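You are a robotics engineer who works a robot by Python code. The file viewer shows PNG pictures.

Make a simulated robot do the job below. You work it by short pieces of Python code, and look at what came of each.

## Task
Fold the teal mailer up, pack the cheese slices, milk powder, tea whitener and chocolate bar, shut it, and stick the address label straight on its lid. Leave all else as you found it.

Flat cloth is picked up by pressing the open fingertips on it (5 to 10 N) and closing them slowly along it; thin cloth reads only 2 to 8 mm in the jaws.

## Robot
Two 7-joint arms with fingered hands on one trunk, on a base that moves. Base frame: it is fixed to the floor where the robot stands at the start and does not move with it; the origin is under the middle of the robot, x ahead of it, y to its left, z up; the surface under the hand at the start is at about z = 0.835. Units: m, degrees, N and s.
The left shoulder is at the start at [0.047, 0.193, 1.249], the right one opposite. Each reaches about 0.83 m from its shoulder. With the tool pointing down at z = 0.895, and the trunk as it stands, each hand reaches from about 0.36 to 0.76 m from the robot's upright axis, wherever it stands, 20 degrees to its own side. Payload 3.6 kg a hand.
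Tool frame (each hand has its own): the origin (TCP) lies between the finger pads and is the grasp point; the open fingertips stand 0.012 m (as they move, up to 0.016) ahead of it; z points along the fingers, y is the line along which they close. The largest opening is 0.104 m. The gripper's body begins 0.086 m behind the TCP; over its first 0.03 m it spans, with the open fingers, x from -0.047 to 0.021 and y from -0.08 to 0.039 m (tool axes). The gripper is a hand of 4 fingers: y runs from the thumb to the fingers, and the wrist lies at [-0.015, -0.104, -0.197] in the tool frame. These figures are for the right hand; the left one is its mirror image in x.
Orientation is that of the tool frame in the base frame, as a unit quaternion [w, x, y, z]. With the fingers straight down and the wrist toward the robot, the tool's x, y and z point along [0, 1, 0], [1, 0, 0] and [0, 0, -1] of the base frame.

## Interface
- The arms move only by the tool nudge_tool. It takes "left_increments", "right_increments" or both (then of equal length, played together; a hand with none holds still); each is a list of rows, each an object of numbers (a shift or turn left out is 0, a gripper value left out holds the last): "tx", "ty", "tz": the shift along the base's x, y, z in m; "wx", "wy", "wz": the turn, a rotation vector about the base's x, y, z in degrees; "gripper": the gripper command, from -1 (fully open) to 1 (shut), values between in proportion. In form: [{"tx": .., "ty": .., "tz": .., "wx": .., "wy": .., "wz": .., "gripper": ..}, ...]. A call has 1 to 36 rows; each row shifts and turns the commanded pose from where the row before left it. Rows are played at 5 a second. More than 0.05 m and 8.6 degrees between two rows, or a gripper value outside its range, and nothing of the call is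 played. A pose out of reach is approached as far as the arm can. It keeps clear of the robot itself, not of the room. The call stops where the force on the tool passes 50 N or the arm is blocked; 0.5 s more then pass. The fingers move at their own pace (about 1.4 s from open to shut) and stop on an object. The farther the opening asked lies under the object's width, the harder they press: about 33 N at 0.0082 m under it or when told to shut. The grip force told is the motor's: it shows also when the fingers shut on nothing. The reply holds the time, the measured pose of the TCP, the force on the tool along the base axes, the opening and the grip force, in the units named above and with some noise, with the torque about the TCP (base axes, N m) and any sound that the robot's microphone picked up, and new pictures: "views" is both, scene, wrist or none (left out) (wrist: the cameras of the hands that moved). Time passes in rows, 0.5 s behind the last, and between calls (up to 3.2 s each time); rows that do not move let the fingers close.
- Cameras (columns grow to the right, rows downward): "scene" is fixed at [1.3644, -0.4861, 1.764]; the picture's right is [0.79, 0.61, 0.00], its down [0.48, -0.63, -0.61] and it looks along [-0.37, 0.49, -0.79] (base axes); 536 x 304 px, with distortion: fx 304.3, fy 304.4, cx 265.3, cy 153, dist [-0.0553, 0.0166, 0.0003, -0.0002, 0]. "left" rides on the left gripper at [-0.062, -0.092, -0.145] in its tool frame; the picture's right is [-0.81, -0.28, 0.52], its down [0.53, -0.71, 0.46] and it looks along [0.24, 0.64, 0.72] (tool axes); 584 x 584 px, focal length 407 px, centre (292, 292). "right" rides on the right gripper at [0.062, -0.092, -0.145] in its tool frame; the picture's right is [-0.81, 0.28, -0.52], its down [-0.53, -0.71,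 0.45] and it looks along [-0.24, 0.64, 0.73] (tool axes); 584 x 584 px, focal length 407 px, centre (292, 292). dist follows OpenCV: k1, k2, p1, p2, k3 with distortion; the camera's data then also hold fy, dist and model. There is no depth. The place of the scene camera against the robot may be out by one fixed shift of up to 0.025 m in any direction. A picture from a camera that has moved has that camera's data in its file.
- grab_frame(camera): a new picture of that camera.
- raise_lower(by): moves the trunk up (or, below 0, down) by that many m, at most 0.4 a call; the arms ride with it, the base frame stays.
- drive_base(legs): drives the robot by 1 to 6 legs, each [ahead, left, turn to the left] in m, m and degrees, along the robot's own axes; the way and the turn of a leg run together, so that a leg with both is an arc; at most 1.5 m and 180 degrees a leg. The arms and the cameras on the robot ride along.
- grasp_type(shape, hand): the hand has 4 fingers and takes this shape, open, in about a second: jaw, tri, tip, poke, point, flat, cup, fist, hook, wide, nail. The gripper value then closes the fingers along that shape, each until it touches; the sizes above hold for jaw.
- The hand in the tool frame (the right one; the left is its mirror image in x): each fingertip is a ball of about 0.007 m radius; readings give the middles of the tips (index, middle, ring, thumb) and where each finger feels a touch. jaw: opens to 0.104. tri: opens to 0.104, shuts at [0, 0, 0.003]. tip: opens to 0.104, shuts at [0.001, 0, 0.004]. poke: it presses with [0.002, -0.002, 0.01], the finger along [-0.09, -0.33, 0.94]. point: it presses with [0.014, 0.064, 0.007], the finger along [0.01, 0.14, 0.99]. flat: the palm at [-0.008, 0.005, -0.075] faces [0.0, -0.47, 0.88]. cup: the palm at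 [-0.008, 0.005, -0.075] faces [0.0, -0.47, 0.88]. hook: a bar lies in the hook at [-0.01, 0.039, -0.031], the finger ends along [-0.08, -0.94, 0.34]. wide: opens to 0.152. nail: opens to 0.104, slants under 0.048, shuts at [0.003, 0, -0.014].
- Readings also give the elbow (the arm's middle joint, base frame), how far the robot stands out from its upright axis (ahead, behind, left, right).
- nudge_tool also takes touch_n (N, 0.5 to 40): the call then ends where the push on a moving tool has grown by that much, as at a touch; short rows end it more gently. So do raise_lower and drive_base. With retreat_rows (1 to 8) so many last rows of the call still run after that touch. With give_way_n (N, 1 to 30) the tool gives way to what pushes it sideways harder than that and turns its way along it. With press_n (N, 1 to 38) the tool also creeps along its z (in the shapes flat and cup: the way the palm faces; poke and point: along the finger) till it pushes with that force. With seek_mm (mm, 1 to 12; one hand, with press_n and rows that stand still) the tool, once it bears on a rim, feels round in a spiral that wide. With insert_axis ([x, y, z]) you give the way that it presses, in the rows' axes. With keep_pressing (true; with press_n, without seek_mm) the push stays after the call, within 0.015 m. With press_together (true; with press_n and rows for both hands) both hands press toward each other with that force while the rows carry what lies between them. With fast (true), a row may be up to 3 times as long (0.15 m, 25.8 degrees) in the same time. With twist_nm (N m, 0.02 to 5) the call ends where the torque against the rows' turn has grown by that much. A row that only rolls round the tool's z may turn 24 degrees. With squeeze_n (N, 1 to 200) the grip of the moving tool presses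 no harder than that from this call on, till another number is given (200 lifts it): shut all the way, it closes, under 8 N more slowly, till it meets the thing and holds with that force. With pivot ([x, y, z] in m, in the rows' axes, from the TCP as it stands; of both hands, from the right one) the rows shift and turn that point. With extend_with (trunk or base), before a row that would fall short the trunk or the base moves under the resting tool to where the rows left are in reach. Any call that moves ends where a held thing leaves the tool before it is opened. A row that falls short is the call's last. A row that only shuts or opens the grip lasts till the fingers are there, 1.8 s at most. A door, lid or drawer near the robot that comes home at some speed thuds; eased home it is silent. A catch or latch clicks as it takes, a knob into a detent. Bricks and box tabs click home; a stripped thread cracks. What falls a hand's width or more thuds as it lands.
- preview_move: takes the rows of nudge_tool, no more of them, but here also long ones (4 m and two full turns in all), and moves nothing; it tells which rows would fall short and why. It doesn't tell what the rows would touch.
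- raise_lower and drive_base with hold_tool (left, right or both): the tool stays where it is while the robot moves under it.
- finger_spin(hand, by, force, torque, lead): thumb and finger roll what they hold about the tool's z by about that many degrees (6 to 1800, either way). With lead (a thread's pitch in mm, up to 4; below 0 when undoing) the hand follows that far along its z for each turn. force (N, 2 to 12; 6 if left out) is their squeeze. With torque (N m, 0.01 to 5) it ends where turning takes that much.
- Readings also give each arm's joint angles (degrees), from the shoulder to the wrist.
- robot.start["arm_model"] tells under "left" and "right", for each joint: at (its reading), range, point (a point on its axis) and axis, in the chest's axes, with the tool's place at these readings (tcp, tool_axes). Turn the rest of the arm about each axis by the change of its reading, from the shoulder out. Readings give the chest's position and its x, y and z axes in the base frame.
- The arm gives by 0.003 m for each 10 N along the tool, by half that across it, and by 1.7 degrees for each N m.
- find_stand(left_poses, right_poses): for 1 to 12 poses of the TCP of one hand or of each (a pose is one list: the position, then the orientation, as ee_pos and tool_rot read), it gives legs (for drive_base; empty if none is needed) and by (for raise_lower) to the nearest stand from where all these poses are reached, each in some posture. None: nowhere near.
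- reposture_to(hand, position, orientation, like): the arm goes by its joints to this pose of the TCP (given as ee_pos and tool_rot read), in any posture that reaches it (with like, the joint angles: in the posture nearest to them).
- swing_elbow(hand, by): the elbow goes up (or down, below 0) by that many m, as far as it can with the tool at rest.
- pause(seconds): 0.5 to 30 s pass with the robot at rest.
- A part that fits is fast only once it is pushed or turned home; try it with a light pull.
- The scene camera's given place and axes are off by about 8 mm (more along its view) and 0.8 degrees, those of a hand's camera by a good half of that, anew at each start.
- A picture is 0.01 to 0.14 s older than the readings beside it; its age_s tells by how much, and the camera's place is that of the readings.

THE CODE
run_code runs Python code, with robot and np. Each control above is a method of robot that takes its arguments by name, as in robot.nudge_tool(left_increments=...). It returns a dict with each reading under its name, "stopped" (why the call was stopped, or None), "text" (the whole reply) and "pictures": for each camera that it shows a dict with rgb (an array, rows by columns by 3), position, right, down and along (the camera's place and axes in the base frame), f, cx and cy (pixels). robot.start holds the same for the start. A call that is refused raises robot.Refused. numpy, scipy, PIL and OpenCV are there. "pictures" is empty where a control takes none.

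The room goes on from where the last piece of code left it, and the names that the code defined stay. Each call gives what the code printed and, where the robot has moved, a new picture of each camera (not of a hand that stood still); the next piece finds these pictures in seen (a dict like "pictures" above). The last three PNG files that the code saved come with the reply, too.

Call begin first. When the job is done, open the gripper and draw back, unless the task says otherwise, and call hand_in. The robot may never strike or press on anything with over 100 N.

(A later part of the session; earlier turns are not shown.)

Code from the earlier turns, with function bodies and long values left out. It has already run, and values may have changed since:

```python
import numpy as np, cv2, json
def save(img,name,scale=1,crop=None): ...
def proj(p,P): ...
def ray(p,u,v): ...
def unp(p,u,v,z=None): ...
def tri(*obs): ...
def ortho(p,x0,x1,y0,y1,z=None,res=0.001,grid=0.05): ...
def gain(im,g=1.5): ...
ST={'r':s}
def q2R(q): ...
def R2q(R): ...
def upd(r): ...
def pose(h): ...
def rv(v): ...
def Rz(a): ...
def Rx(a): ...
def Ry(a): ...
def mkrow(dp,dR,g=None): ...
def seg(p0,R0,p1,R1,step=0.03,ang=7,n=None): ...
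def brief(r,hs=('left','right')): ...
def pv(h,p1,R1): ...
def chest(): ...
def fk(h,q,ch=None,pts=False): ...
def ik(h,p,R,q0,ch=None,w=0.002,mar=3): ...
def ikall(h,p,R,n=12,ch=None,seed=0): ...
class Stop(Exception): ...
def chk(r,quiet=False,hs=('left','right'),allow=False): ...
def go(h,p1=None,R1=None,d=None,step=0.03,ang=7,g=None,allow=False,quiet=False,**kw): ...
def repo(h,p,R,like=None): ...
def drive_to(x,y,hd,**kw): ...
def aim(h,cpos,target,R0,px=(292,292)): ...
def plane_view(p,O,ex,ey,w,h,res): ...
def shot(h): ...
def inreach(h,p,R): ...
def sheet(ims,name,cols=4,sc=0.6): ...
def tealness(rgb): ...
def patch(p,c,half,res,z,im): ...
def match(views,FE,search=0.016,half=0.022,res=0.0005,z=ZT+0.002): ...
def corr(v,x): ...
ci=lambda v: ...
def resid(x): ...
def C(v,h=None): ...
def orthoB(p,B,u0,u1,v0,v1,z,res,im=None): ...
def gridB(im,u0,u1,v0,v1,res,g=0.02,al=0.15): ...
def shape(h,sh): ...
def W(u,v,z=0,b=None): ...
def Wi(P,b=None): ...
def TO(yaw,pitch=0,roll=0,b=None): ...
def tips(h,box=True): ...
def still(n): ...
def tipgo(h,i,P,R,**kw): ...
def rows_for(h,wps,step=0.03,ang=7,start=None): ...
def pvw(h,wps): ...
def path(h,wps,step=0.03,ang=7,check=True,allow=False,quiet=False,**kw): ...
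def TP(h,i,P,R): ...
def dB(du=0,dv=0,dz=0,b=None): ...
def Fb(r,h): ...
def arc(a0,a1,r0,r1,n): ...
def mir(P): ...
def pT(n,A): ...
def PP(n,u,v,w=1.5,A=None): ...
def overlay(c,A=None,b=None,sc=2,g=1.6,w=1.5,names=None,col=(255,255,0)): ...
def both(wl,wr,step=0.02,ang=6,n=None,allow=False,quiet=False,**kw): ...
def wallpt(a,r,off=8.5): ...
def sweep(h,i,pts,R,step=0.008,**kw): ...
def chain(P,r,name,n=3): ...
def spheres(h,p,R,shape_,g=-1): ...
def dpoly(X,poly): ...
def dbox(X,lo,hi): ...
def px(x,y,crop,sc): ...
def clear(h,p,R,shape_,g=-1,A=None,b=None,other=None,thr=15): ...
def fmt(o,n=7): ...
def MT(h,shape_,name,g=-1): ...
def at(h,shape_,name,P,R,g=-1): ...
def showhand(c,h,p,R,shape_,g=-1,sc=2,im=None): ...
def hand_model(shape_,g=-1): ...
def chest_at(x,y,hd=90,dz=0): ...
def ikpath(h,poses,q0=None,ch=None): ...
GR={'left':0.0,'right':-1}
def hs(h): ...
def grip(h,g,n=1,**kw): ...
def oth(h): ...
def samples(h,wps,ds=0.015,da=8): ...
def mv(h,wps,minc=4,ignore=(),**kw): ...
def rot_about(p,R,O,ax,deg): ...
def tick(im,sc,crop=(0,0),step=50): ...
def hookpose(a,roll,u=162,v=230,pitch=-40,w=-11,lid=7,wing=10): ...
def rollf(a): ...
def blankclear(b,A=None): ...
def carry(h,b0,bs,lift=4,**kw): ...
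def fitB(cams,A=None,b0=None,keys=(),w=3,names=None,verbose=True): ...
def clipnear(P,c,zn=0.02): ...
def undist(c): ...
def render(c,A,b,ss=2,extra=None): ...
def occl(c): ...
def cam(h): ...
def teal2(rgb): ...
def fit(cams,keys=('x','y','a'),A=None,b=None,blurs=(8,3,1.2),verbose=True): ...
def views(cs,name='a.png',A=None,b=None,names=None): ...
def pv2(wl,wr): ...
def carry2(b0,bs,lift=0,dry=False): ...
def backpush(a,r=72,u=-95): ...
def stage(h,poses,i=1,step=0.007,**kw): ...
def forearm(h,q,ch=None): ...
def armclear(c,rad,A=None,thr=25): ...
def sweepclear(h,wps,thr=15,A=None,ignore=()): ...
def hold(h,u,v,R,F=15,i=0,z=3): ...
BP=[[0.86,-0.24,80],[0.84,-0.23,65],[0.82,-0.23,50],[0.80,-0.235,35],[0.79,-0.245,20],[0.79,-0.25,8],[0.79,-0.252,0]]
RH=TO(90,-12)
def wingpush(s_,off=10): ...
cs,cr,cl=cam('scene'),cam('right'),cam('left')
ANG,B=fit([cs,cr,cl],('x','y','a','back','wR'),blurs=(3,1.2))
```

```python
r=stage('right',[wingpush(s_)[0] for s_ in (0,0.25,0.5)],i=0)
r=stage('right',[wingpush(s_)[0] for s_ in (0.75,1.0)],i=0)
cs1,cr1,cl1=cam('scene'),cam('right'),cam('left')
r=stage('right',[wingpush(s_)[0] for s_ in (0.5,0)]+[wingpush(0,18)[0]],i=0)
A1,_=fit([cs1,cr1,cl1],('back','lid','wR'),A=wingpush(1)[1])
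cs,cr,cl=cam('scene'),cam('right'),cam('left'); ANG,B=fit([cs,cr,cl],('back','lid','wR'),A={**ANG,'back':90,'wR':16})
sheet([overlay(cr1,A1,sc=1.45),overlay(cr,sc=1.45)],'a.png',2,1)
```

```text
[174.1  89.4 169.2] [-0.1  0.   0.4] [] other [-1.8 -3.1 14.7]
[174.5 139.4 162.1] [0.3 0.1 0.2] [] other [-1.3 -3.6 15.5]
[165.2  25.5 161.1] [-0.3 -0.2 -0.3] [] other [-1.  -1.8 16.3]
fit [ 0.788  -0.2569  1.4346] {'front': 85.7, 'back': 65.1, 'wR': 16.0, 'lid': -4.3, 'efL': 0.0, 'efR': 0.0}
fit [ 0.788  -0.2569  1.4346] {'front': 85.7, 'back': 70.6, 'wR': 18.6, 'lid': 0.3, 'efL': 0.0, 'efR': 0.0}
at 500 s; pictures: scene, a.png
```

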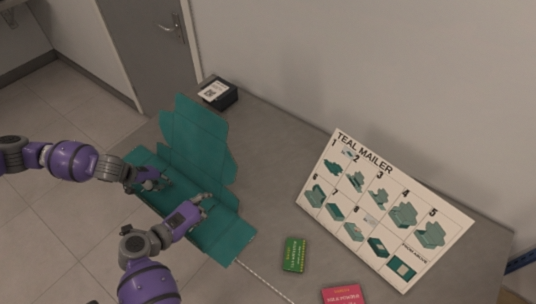

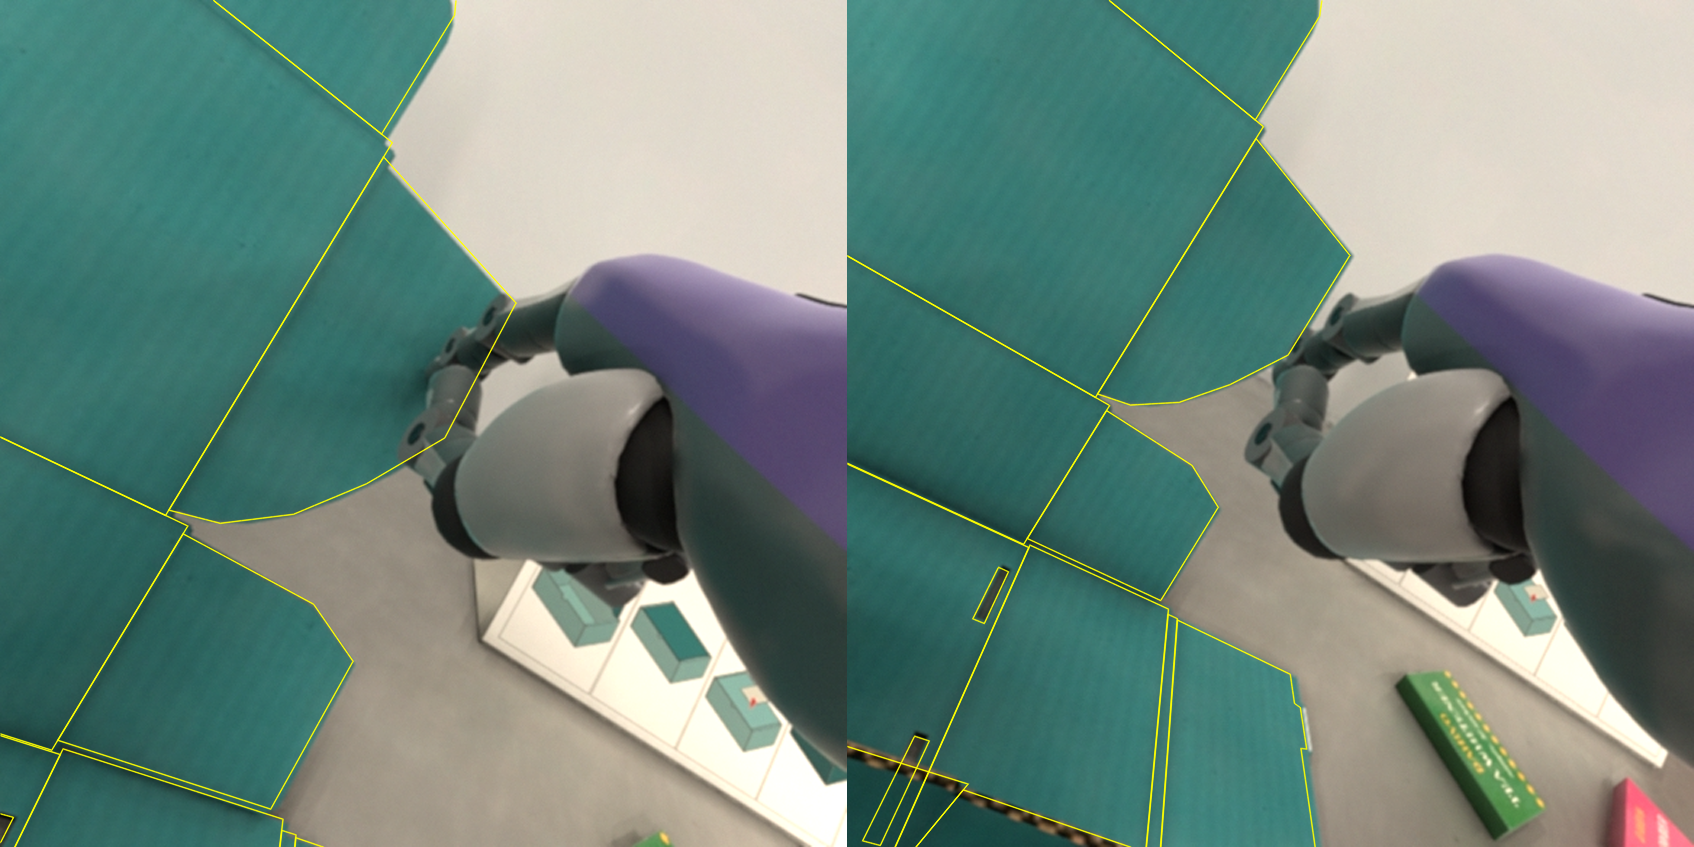

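```python
def earpose(h,ear,e,A=None,r=58,z=60,yaw=15,pit=0,off=8.5):
    A={**(A or ANG),ear:e}; sg=1 if ear[-1]=='R' else -1; sv=1 if ear[1]=='b' else -1
    P=PP(ear,sg*(126+r),sv*(81.5+z-1.5),1.5-off,A)
    return at(h,'point','index',W(*P),TO(90+sg*(90-yaw),pit)),A
ch=chest_at(0.82,-0.69)
for ear,A0 in (('ebR',{**ANG,'back':86}),('efR',{**ANG,'back':86,'ebR':88})):
    ps=[]
    for e in (-10,0,30,60,90,125):
        pp,A=earpose('right',ear,e,A0); ps.append(pp)
        print(ear,e,fmt([x for x in clear('right',*pp,'point',A=A,thr=22,other=hs('left')) if not(x[1]==ear and x[2].startswith('index'))],6))
    print([ (o_[0],o_[1]) for o_ in ikpath('right',ps[::5],[70,35,-70,80,90,-60,-50],ch)])
pp,A=earpose('right','ebR',0,ANG,off=14); print(fmt(clear('right',*pp,'point',A=A,thr=25)))
```

```text
ebR -10 15:ebR/thumb_tip 17:ebR/thumb
ebR 0 15:ebR/thumb_tip 17:ebR/thumb
ebR 30 14:wR/palm 17:wR/index 18:ebR/thumb_tip 21:ebR/thumb
ebR 60 4:wR/palm 7:wR/middle 13:wR/ring
ebR 90 -10:wR/palm -4:wR/ring 17:wR/middle
ebR 125 -5:wR/palm 1:wR/ring 13:wR/ring_tip 16:lid/palm 18:wR/wrist 21:lid/ring
[([76, 45, -61, 71, 99, -66, -64], np.float64(0.0)), ([71, 49, -63, 97, 88, -59, -40], np.float64(0.0))]
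efR -10 20:efR/thumb_tip
efR 0 
efR 30 
efR 60 
efR 90 
efR 125 20:efR/thumb_tip
[([62, 79, -70, 122, 95, -43, -47], np.float64(0.0)), ([71, 59, -71, 114, 85, -51, -32], np.float64(0.0))]
0:ebR/index 6:ebR/index_tip 11:ebR/thumb_tip 14:ebR/thumb 20:wR/palm 22:wR/index
at 500 s; pictures: none, as the robot has not moved
```

```python
def earpose(h,ear,e,A=None,r=58,z=60,yaw=15,pit=0,roll=0,off=8.5):
    A={**(A or ANG),ear:e}; sg=1 if ear[-1]=='R' else -1; sv=1 if ear[1]=='b' else -1
    P=PP(ear,sg*(126+r),sv*(81.5+z-1.5),1.5-off,A)
    return at(h,'point','index',W(*P),TO(90+sg*(90-yaw),pit,-sg*roll)),A
res_=[]
for yaw in (-10,0,10,20):
  for pit in (0,10,20):
    for roll in (0,15,25):
        m=[]
        for e,bk in ((0,72),(0,90),(45,90),(90,90),(125,90)):
            pp,A=earpose('right','ebR',e,{**ANG,'back':bk},yaw=yaw,pit=pit,roll=roll,off=8.5)
            o_=[x for x in clear('right',*pp,'point',A=A,thr=30,other=hs('left')) if not(x[1]=='ebR' and x[2].startswith('index'))]
            m.append(o_[0] if o_ else (30,'',''))
        res_.append((min(m)[0],yaw,pit,roll,m))
res_.sort(key=lambda a:-a[0])
for a in res_[:6]: print(a)
```

```text
(13, 20, 10, 25, [(13, 'ebR', 'thumb_tip'), (13, 'ebR', 'thumb_tip'), (16, 'ebR', 'thumb_tip'), (25, 'wR', 'palm'), (20, 'wR', 'ring')])
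(12, 10, 10, 25, [(12, 'ebR', 'thumb_tip'), (12, 'ebR', 'thumb_tip'), (19, 'ebR', 'thumb_tip'), (17, 'wR', 'palm'), (13, 'wR', 'ring')])
(12, 20, 10, 15, [(13, 'ebR', 'thumb_tip'), (13, 'ebR', 'thumb_tip'), (18, 'ebR', 'thumb_tip'), (12, 'wR', 'palm'), (14, 'wR', 'ring')])
(11, 20, 20, 15, [(12, 'ebR', 'thumb_tip'), (11, 'ebR', 'thumb_tip'), (18, 'ebR', 'thumb_tip'), (20, 'wR', 'palm'), (13, 'wR', 'palm')])
(11, 20, 20, 25, [(12, 'ebR', 'thumb_tip'), (11, 'ebR', 'thumb_tip'), (17, 'ebR', 'thumb_tip'), (28, 'wR', 'palm'), (19, 'wR', 'ring')])
(10, 10, 20, 25, [(11, 'ebR', 'thumb_tip'), (11, 'ebR', 'thumb_tip'), (20, 'ebR', 'thumb_tip'), (19, 'wR', 'palm'), (10, 'wR', 'ring')])
at 500 s; pictures: none, as the robot has not moved
```

```python
kw=dict(yaw=20,pit=10,roll=20)
pp0,_=earpose('right','ebR',0,ANG,off=20,**kw); Rq=pp0[1]
wp=[at('right','point','index',W(215,0,150),TO(120,15,-10)),at('right','point','index',W(240,30,110),Rq),at('right','point','index',W(235,128,62),Rq),pp0]
print(fmt(sweepclear('right',wp,30))); t=pvw('right',wp); print(t)
if not t.startswith('every'):
    drive_to(0.82,-0.72,90,hold_tool='left'); print(tips('left')[0],Fb(ST['r'],'left'),pvw('right',wp))
mv('right',wp,minc=6)
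A0=dict(ANG)
for e,bk in ((0,71),(15,76),(30,80)):
    r=stage('right',[earpose('right','ebR',e,{**A0,'back':bk},**kw)[0]],i=0)
cs,cr,cl=cam('scene'),cam('right'),cam('left'); A,_=fit([cs,cr,cl],('back','ebR','wR'),A={**A0,'back':78,'ebR':32}); views([cl,cr],A=A)
```

```text
-3:ebR/index
every row is in reach
right clear: -3:ebR/index
Traceback (most recent call last):
  File "code77", line 8, in <module>
    mv('right',wp,minc=6)
    ~~^^^^^^^^^^^^^^^^^^^
  File "code41", line 25, in mv
    if o_ and o_[0][0]<minc: raise Stop('too close')
                             ^^^^^^^^^^^^^^^^^^^^^^^
Stop: too close
at 500 s; pictures: scene
```

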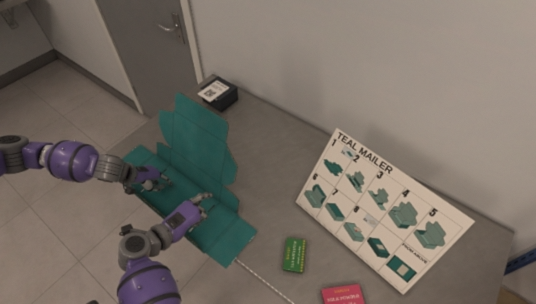

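```python
pp0,_=earpose('right','ebR',0,ANG,off=31,**kw); Rq=pp0[1]
wp=[at('right','point','index',W(215,0,150),TO(120,15,-10)),at('right','point','index',W(240,30,110),Rq),at('right','point','index',W(238,138,56),Rq),pp0]
mv('right',wp,minc=5)
A0=dict(ANG)
for e,bk in ((0,71),(15,76),(30,80)):
    r=stage('right',[earpose('right','ebR',e,{**A0,'back':bk},**kw)[0]],i=0)
cs,cr,cl=cam('scene'),cam('right'),cam('left'); A,_=fit([cs,cr,cl],('back','ebR','wR'),A={**A0,'back':78,'ebR':38}); views([cl,cr],A=A)
```

```text
right clear: 3:ebR/thumb_tip
Traceback (most recent call last):
  File "code78", line 4, in <module>
    mv('right',wp,minc=5)
    ~~^^^^^^^^^^^^^^^^^^^
  File "code41", line 25, in mv
    if o_ and o_[0][0]<minc: raise Stop('too close')
                             ^^^^^^^^^^^^^^^^^^^^^^^
Stop: too close
at 500 s; pictures: none, as the robot has not moved
```

```python
pp0,_=earpose('right','ebR',0,ANG,off=31,r=64,**kw); Rq=pp0[1]
wp=[at('right','point','index',W(215,0,150),TO(120,15,-10)),at('right','point','index',W(240,30,110),Rq),at('right','point','index',W(238,138,56),Rq),pp0]
mv('right',wp,minc=5)
A0=dict(ANG)
for e,bk,rr in ((0,71,63),(15,76,61),(30,80,58)):
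    r=stage('right',[earpose('right','ebR',e,{**A0,'back':bk},r=rr,**kw)[0]],i=0)
cs,cr,cl=cam('scene'),cam('right'),cam('left'); A,_=fit([cs,cr,cl],('back','ebR','wR'),A={**A0,'back':78,'ebR':38}); views([cl,cr],A=A)
```

```text
right clear: 7:ebR/index
Traceback (most recent call last):
  File "code79", line 4, in <module>
    mv('right',wp,minc=5)
    ~~^^^^^^^^^^^^^^^^^^^
  File "code41", line 27, in mv
    return path(h,wps,**kw)
  File "code24", line 14, in path
    if not t.startswith('every row'): raise Stop('preview: '+t)
                                      ^^^^^^^^^^^^^^^^^^^^^^^^^
Stop: preview: right hand would fall short: row 14 (row 14: the arm is stretched; short by 0.012 m and 0.0 degrees; another posture of the arm reaches the last pose; with extend_with the robot looks for a place from which the rows are in reach)
at 500 s; pictures: scene
```

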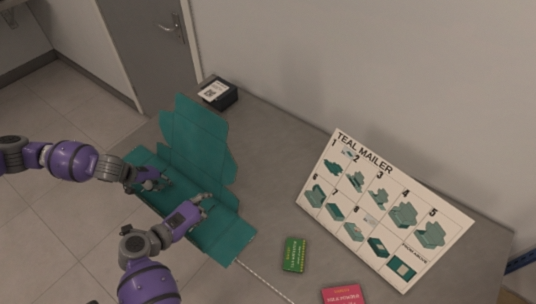

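```python
mv('right',wp[:2],minc=5)
go('left',d=[0,0,0.012],step=0.006,quiet=True)
drive_to(0.81,-0.72,90,hold_tool='both')
hold('left',-55,20,RH,16)
mv('right',wp[2:],minc=5)
A0=dict(ANG)
for e,bk,rr in ((0,71,63),(15,76,61),(30,80,58)):
    r=stage('right',[earpose('right','ebR',e,{**A0,'back':bk},r=rr,**kw)[0]],i=0)
cs,cr,cl=cam('scene'),cam('right'),cam('left'); A,B=fit([cs,cr,cl],('x','y','a','back','ebR','wR'),A={**A0,'back':78,'ebR':38}); views([cl,cr],A=A)
```

```text
right clear: 
base [0.8129, -0.7228, 89.8] [0.524, 0.26, 0.439, 0.549]
L p [ 0.7188 -0.2991  0.8577] F [0.3, -0.3, 0.2] T [0.03, -0.02, 0.01] w 0.0 gf 0.0 J [69.8, 40.2, -77.1, 116.2, 32.9, -83.1, 73.9]
STOPPED: stopped in row 5 (left hand): the force on the tool changed by as much as was asked; the commanded pose now lies on the row's line, as far along as the tool got
  > left_touch: [[-0.0117, 0.0654, 0.006], -, -, -]
  > left joints allow a turn about the tool's z of: [220.0, -110.0]
  > stops so far: 1
  > stopped in row 5 (left hand): the force on the tool changed by as much as was asked; the commanded pose now lies on the row's line, as far along as the tool got
hold [-56.3  20.7   8.2] [-1.8 -3.2 13.4]
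right clear: 7:ebR/index
[191.2 109.7  53.4] [-0.2  0.5  0.2] [] other [-0.6 -3.3 15.8]
[188.2  86.8  61. ] [ 0.7  0.8 -0.2] [0] other [-0.  -1.  15.7]
[179.6  71.   62.8] [1.9 0.9 0.7] [0] other [-0.1 -0.6 15.9]
fit [ 0.7885 -0.2553  0.6652] {'front': 85.7, 'back': 93.6, 'wR': 21.8, 'lid': 0.3, 'efL': 0.0, 'efR': 0.0, 'ebR': 18.2}
at 518 s; pictures: scene, right, left, a.png
```

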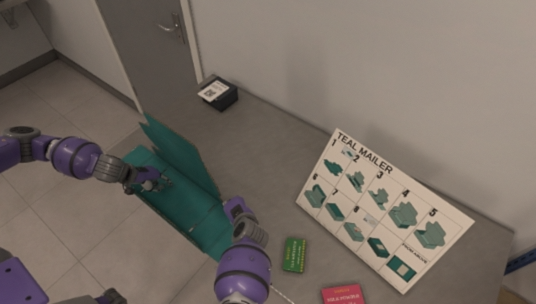

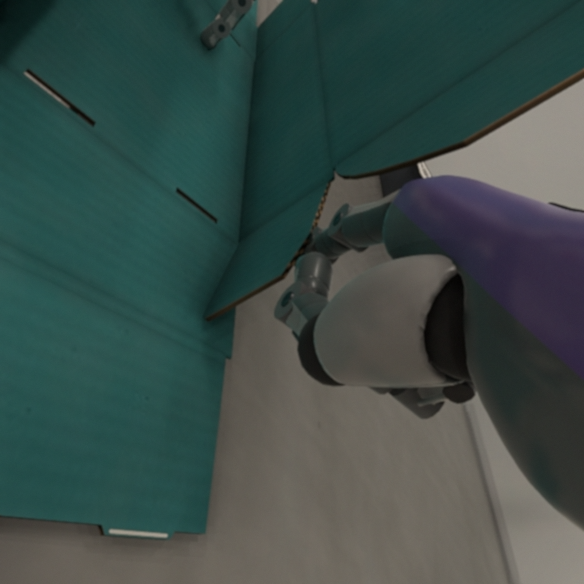

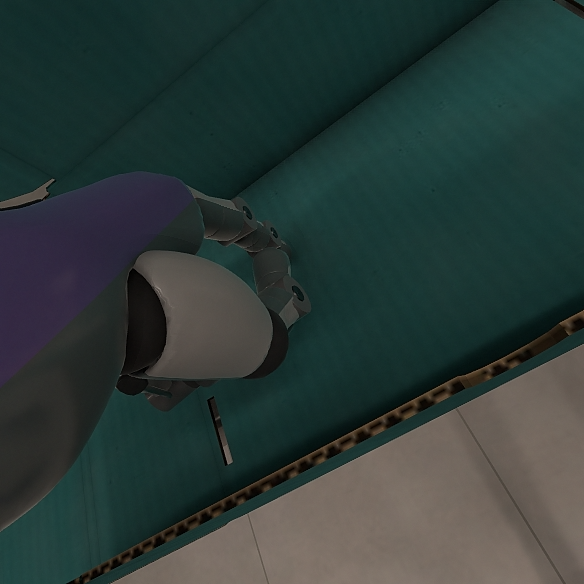

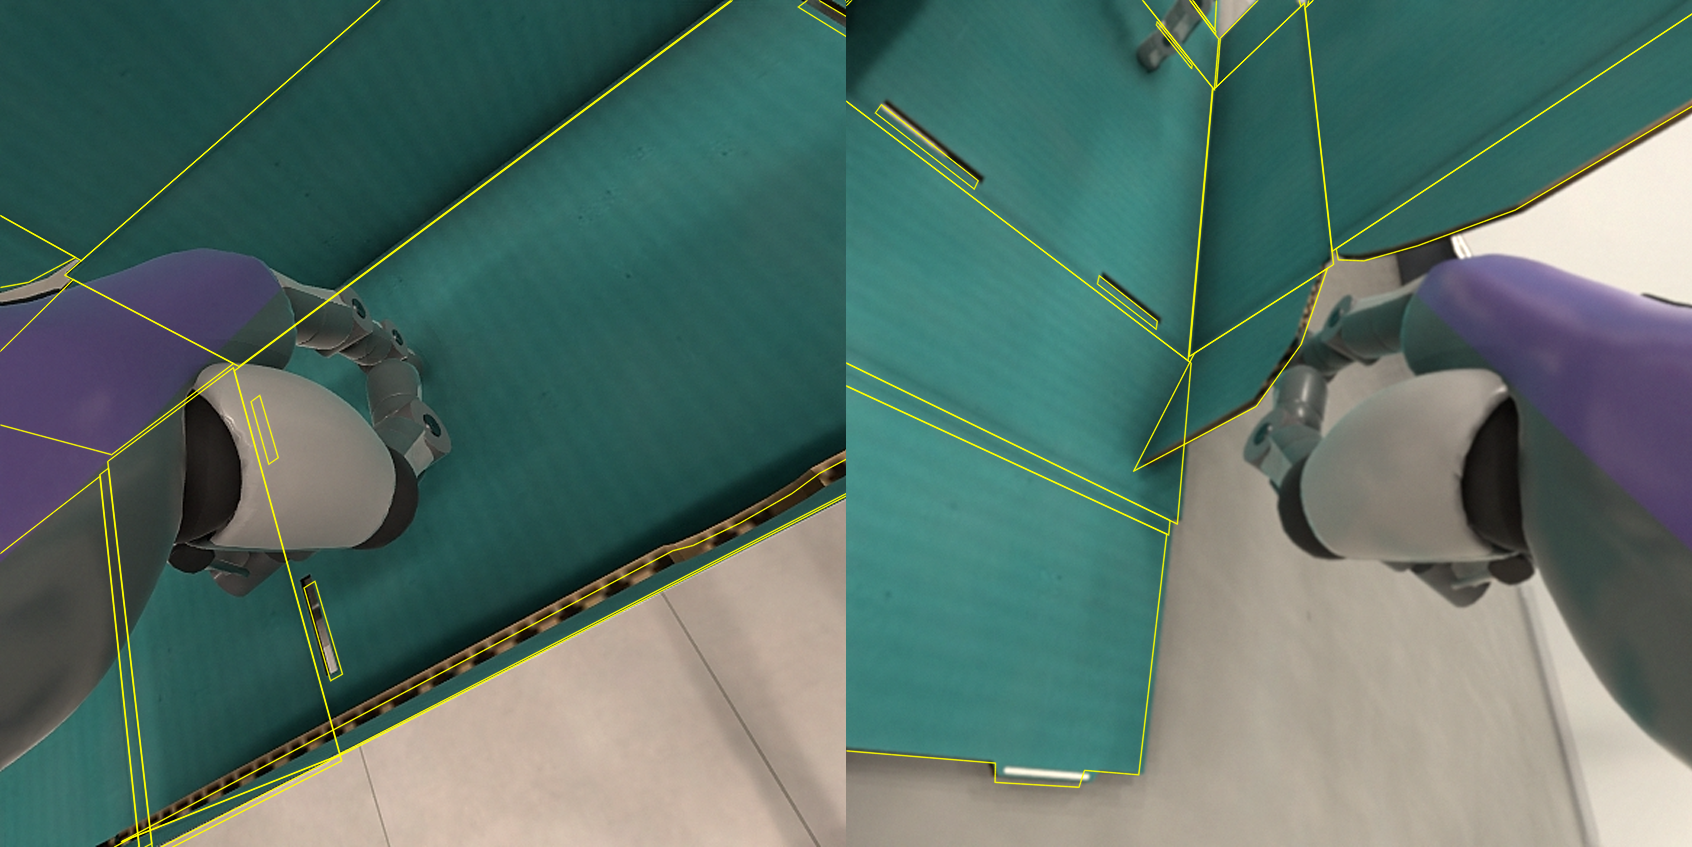

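```python
A0={**A,'back':91}
for es in ((30,45,60),(75,90),(100,112),(124,)):
    r=stage('right',[earpose('right','ebR',e,A0,**kw)[0] for e in es],i=0)
    if np.linalg.norm(Fb(r,'right'))>5: break
cs,cr,cl=cam('scene'),cam('right'),cam('left'); A1,_=fit([cr,cl],('back','ebR'),A={**A0,'ebR':es[-1]}); views([cl,cr],A=A1)
```

```text
[166.4  37.5  61.4] [7.3 5.  2.9] [0] other [-3.2 -3.1 16.7]
fit [ 0.7885 -0.2553  0.6652] {'front': 85.7, 'back': 110.7, 'wR': 21.8, 'lid': 0.3, 'efL': 0.0, 'efR': 0.0, 'ebR': 48.5}
at 521 s; pictures: scene, right, left, a.png
```

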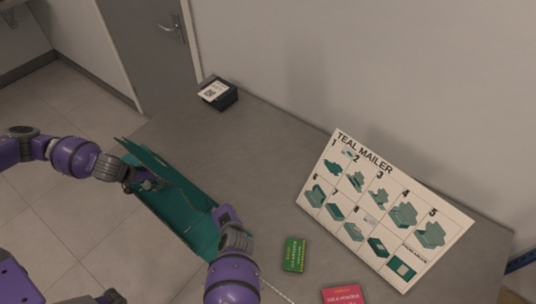

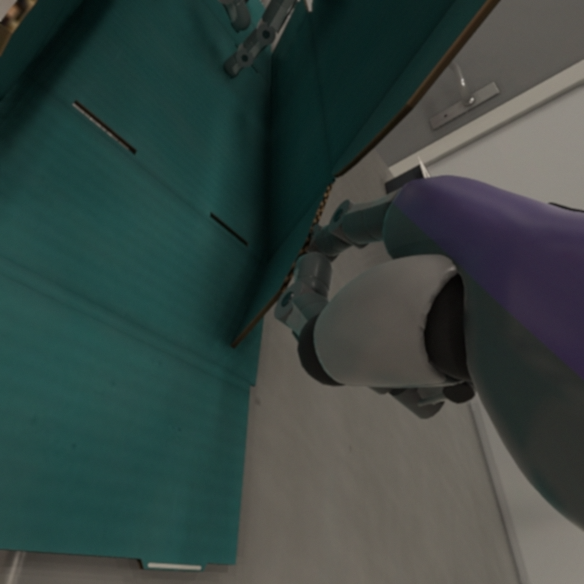

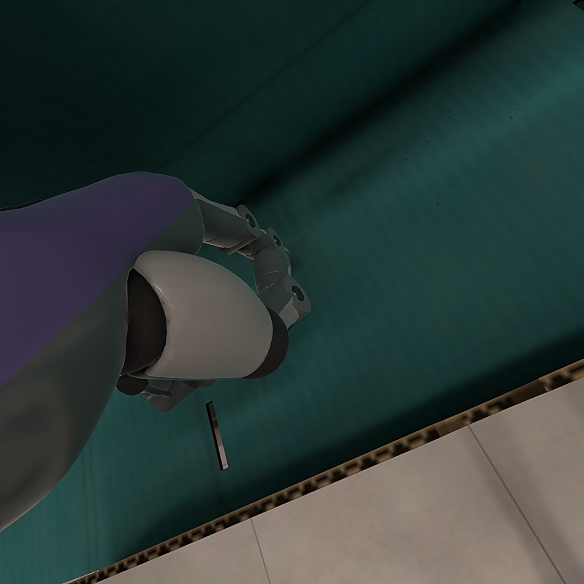

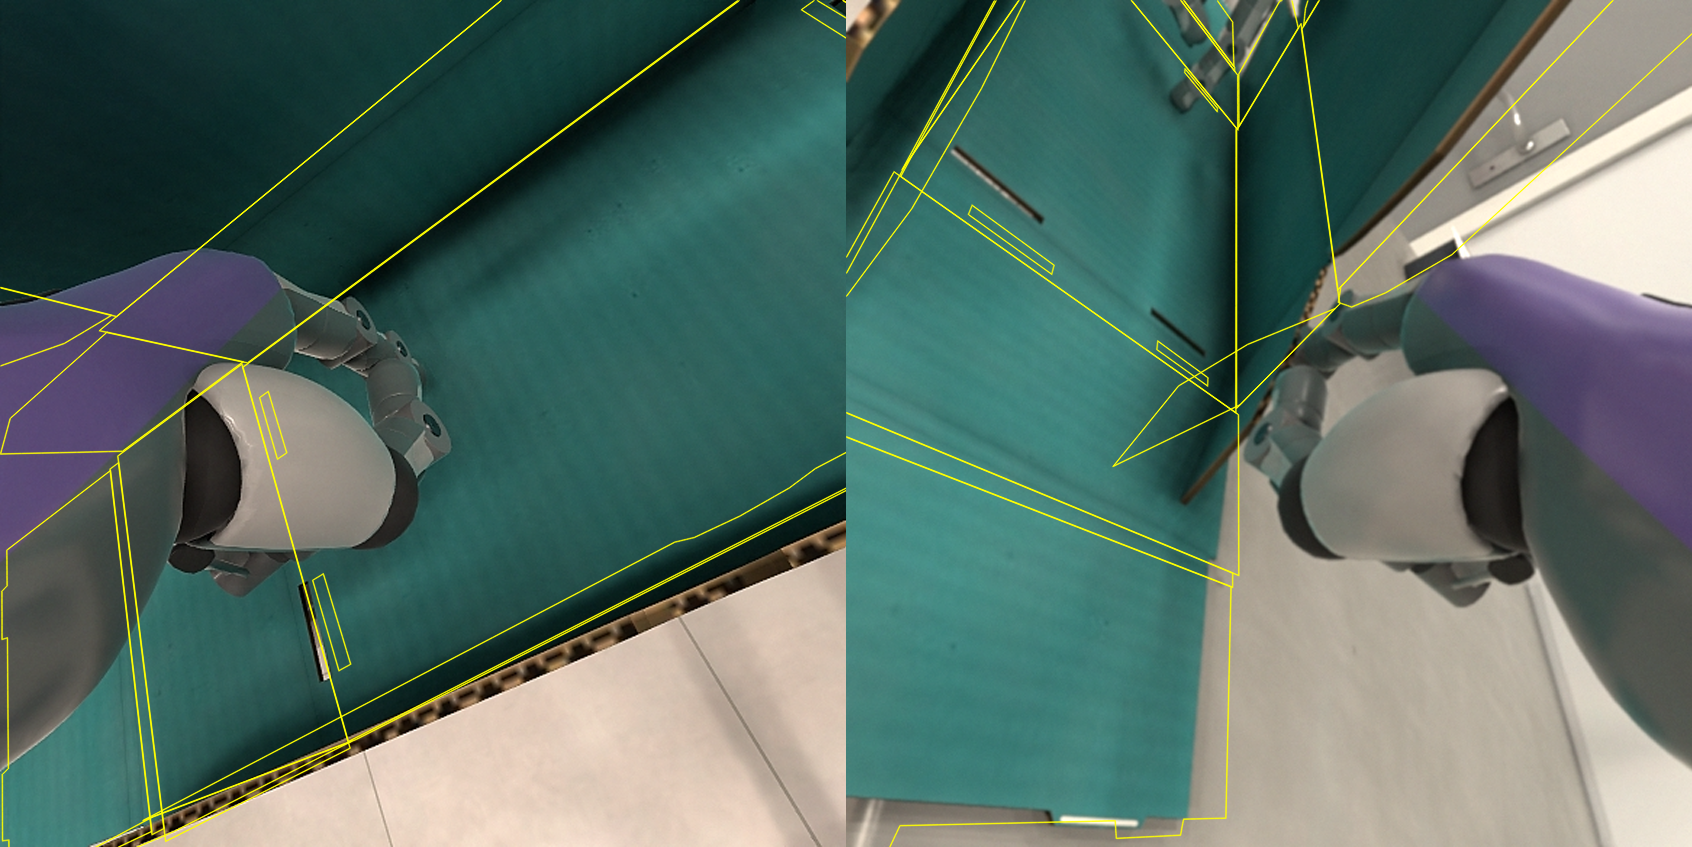

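```python
r=stage('right',[earpose('right','ebR',e,A0,**kw)[0] for e in (45,30,10)]+[earpose('right','ebR',0,{**A0,'back':80},off=22,r=64,**kw)[0]],i=0)
cs,cr,cl=cam('scene'),cam('right'),cam('left'); ANG,B=fit([cs,cr,cl],('x','y','a','back','lid','ebR','wR'),A={**A0,'back':98,'ebR':8},b=[B[0],B[1]-0.003,-2]); views([cl,cr,cs])
```

```text
[184.2 108.5  53.8] [ 0.1 -0.  -0. ] [] other [-1.1 -3.  15.3]
fit [ 0.7869 -0.2616 -1.9118] {'front': 85.7, 'back': 86.4, 'wR': 20.2, 'lid': 0.3, 'efL': 0.0, 'efR': 0.0, 'ebR': 1.2}
at 525 s; pictures: scene, right, left, a.png
```

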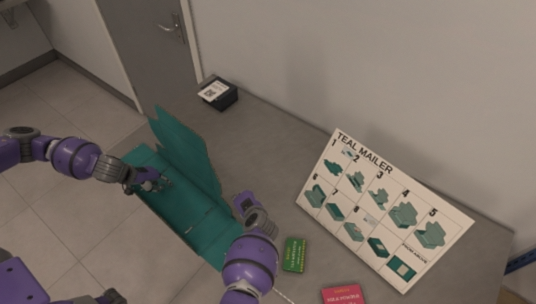

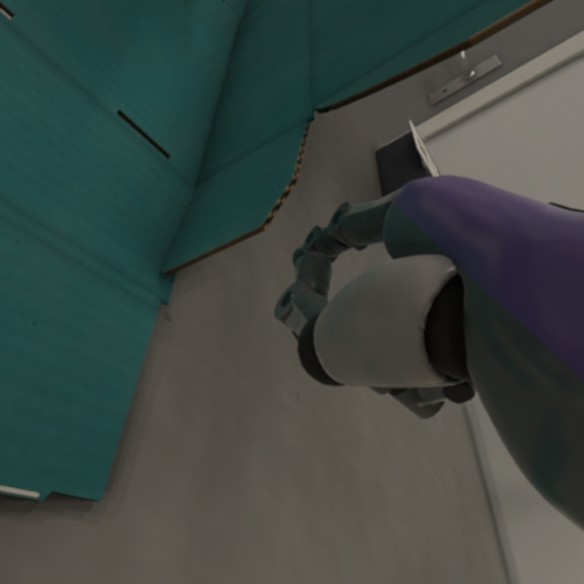

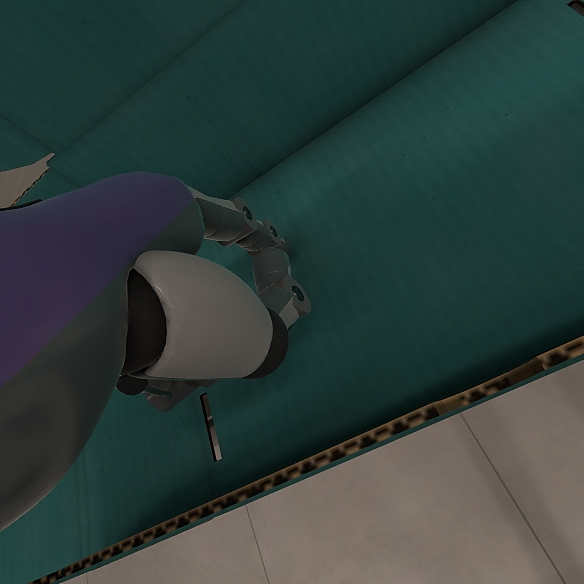

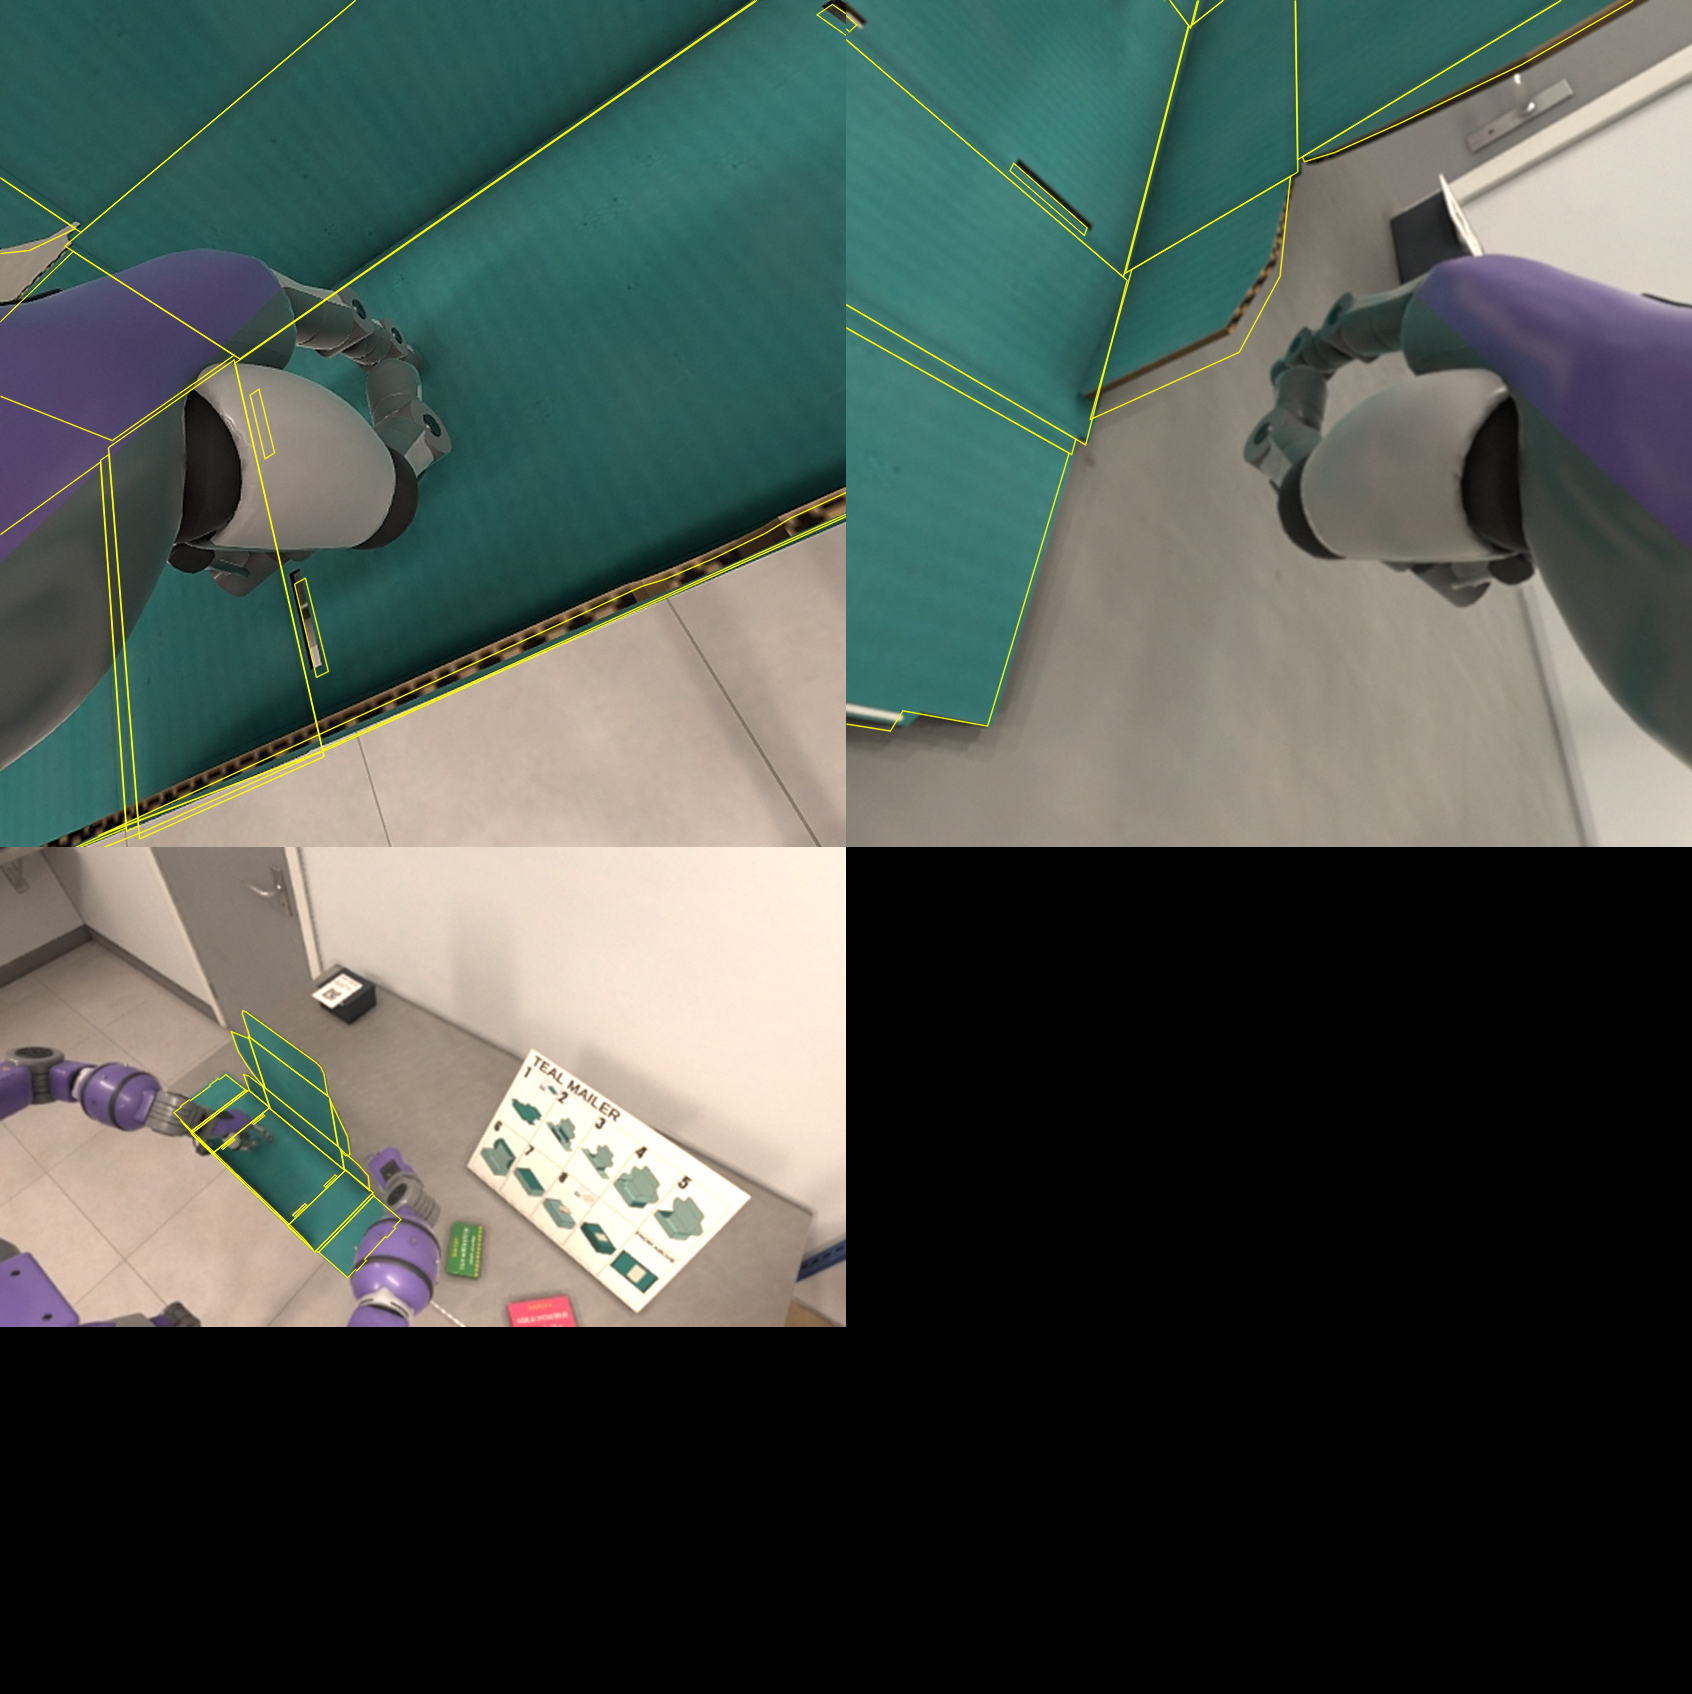

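```python
save(gain(cr['rgb'],1.9),'a.png',3,(0,60,380,560))
A1,B1=fit([cr,cl,cs],('x','y','a','back','ebR','sR','front'),A={**ANG,'ebR':5},b=[B[0]-0.003,B[1],B[2]],blurs=(4,2,1.2)); views([cl,cr],'b.png',A=A1,b=B1)
```

```text
fit [ 0.7869 -0.26   -2.6351] {'front': 84.4, 'back': 86.4, 'wR': 20.2, 'lid': 0.3, 'efL': 0.0, 'efR': 0.0, 'ebR': 3.9, 'sR': 1.6}
at 525 s; pictures: a.png, b.png
```

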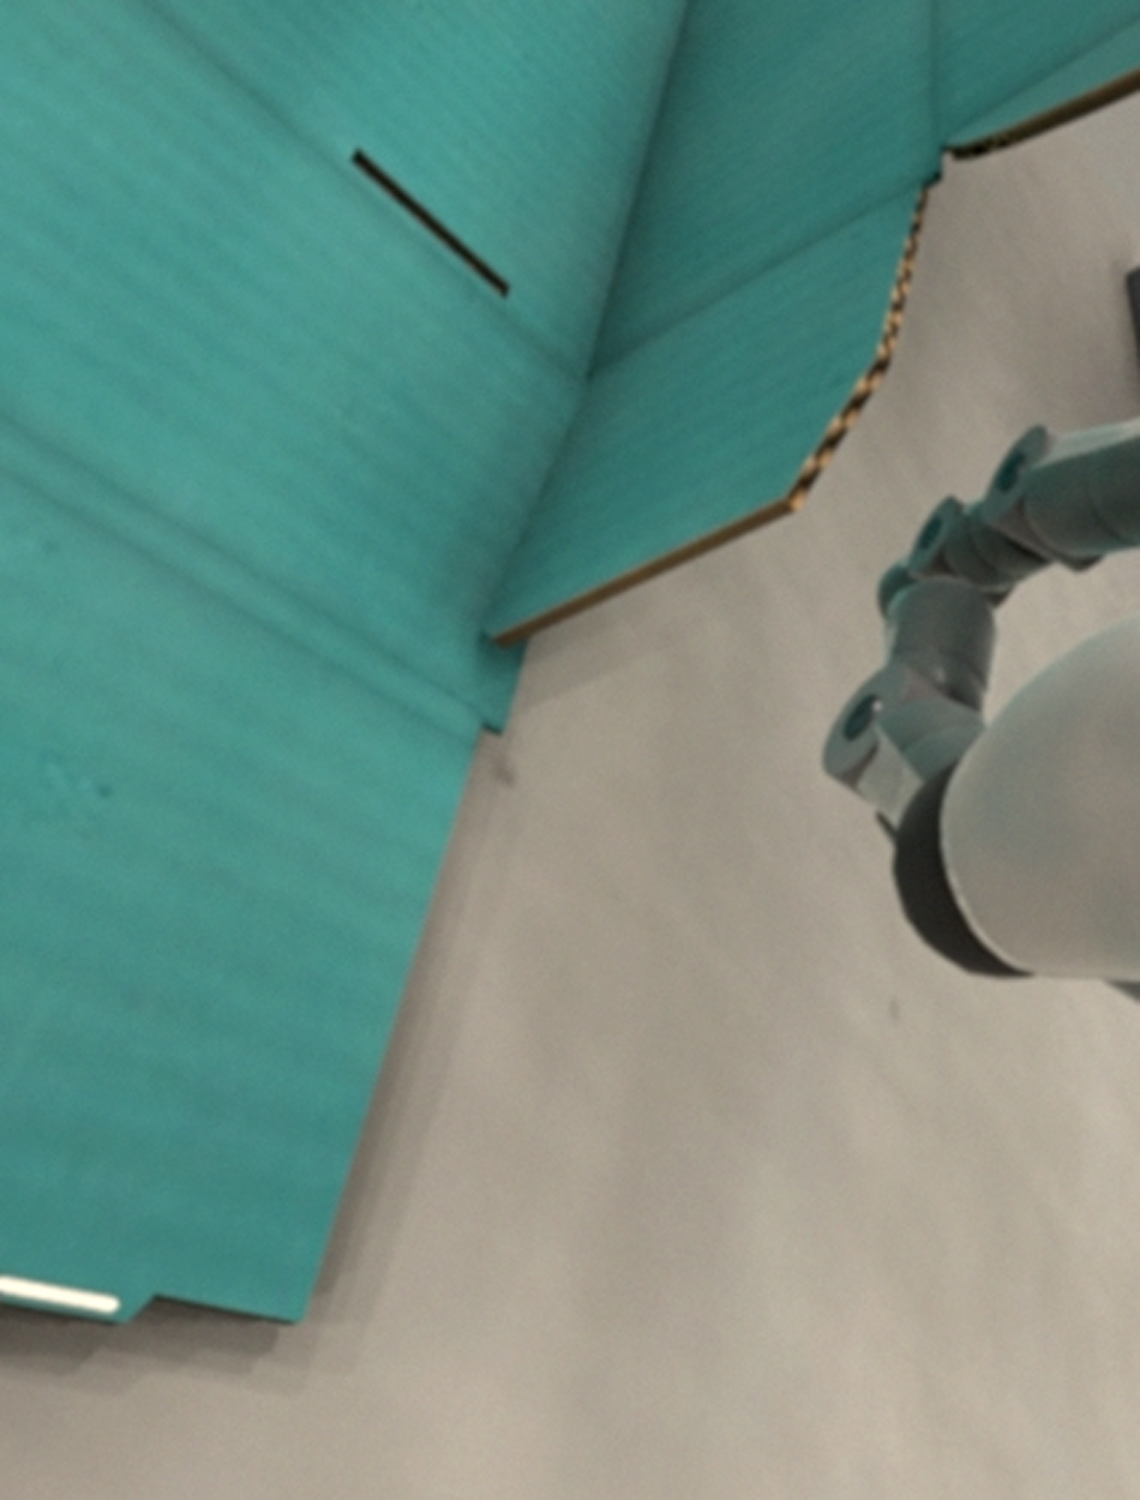

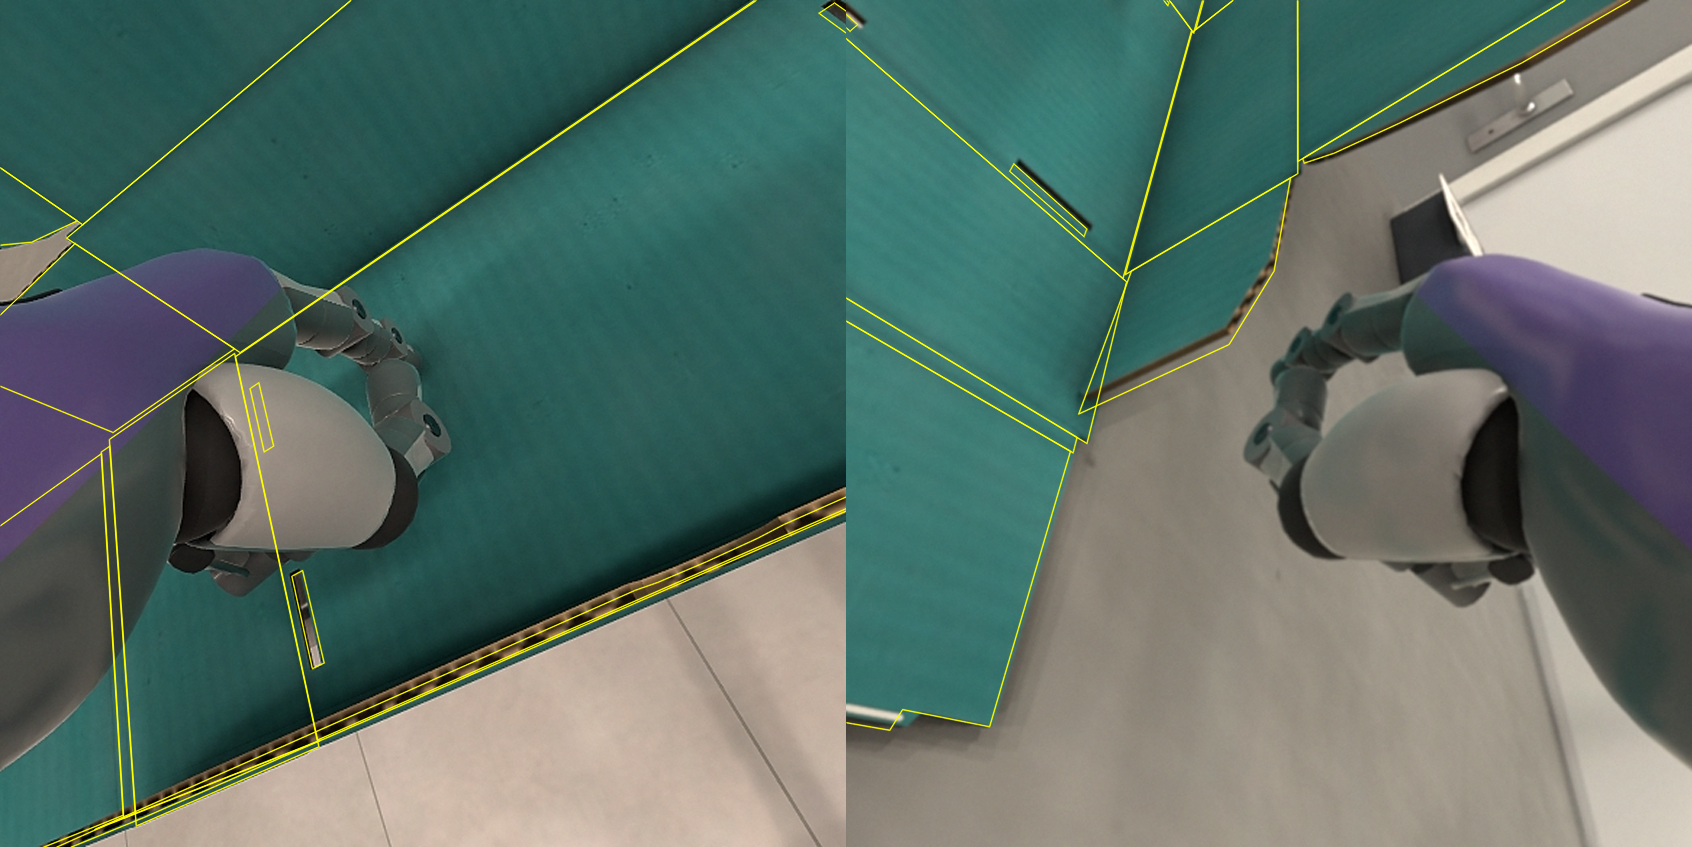

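```python
B=[0.7855,-0.2605,-2.4]; ANG={**A1,'sR':0}
def earlow(h,ear,e,A=None,off=8.5,r=None,rollmax=22,pitmax=8):
    z=np.interp(e,[0,125],[14,30]); roll=np.interp(e,[0,15,70],[-7,-7,rollmax]) if ear[1]=='b' else np.interp(e,[0,15,70],[7,7,0])
    yaw=np.interp(e,[0,60],[0,15]) if ear[1]=='b' else np.interp(e,[0,60],[22,10])
    return earpose(h,ear,e,A,r=r or np.interp(e,[0,45],[63,59]),z=z,yaw=yaw,pit=np.interp(e,[0,125],[3,pitmax]),roll=roll,off=off)
for ear,A0 in (('ebR',{**ANG,'back':88}),('efR',{**ANG,'front':87,'ebR':88})):
    for e in (0,15,30,45,60,90,110,125):
        pp,A=earlow('right',ear,e,A0)
        print(ear,e,fmt([x for x in clear('right',*pp,'point',A=A,thr=16,other=hs('left')) if not(x[2].startswith('index') and x[1] in('table','sR','base'))],7))
print(pvw('right',[earlow('right','ebR',e,{**ANG,'back':88})[0] for e in (0,30,60,90,125)]))
```

```text
ebR 0 0:ebR/index_tip 0:ebR/index 10:ebR/thumb_tip
ebR 15 0:ebR/index_tip 0:ebR/index 12:ebR/thumb_tip
ebR 30 -1:ebR/index 0:ebR/index_tip 14:ebR/thumb_tip
ebR 45 -2:ebR/index 0:ebR/index_tip 16:ebR/thumb_tip
ebR 60 -3:ebR/index 0:ebR/index_tip
ebR 90 0:ebR/index 0:ebR/index_tip
ebR 110 0:ebR/index_tip 1:ebR/index
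ebR 125 0:ebR/index_tip 1:ebR/index
efR 0 0:efR/index_tip 0:efR/index 14:efR/middle
efR 15 0:efR/index_tip 0:efR/index 16:efR/middle
efR 30 0:efR/index_tip 0:efR/index
efR 45 0:efR/index_tip 0:efR/index
efR 60 0:efR/index_tip 0:efR/index
efR 90 0:efR/index_tip 0:efR/index
efR 110 0:efR/index_tip 0:efR/index
efR 125 0:efR/index_tip 0:efR/index 11:ebR/ring 13:ebR/middle
every row is in reach
at 525 s; pictures: scene
```

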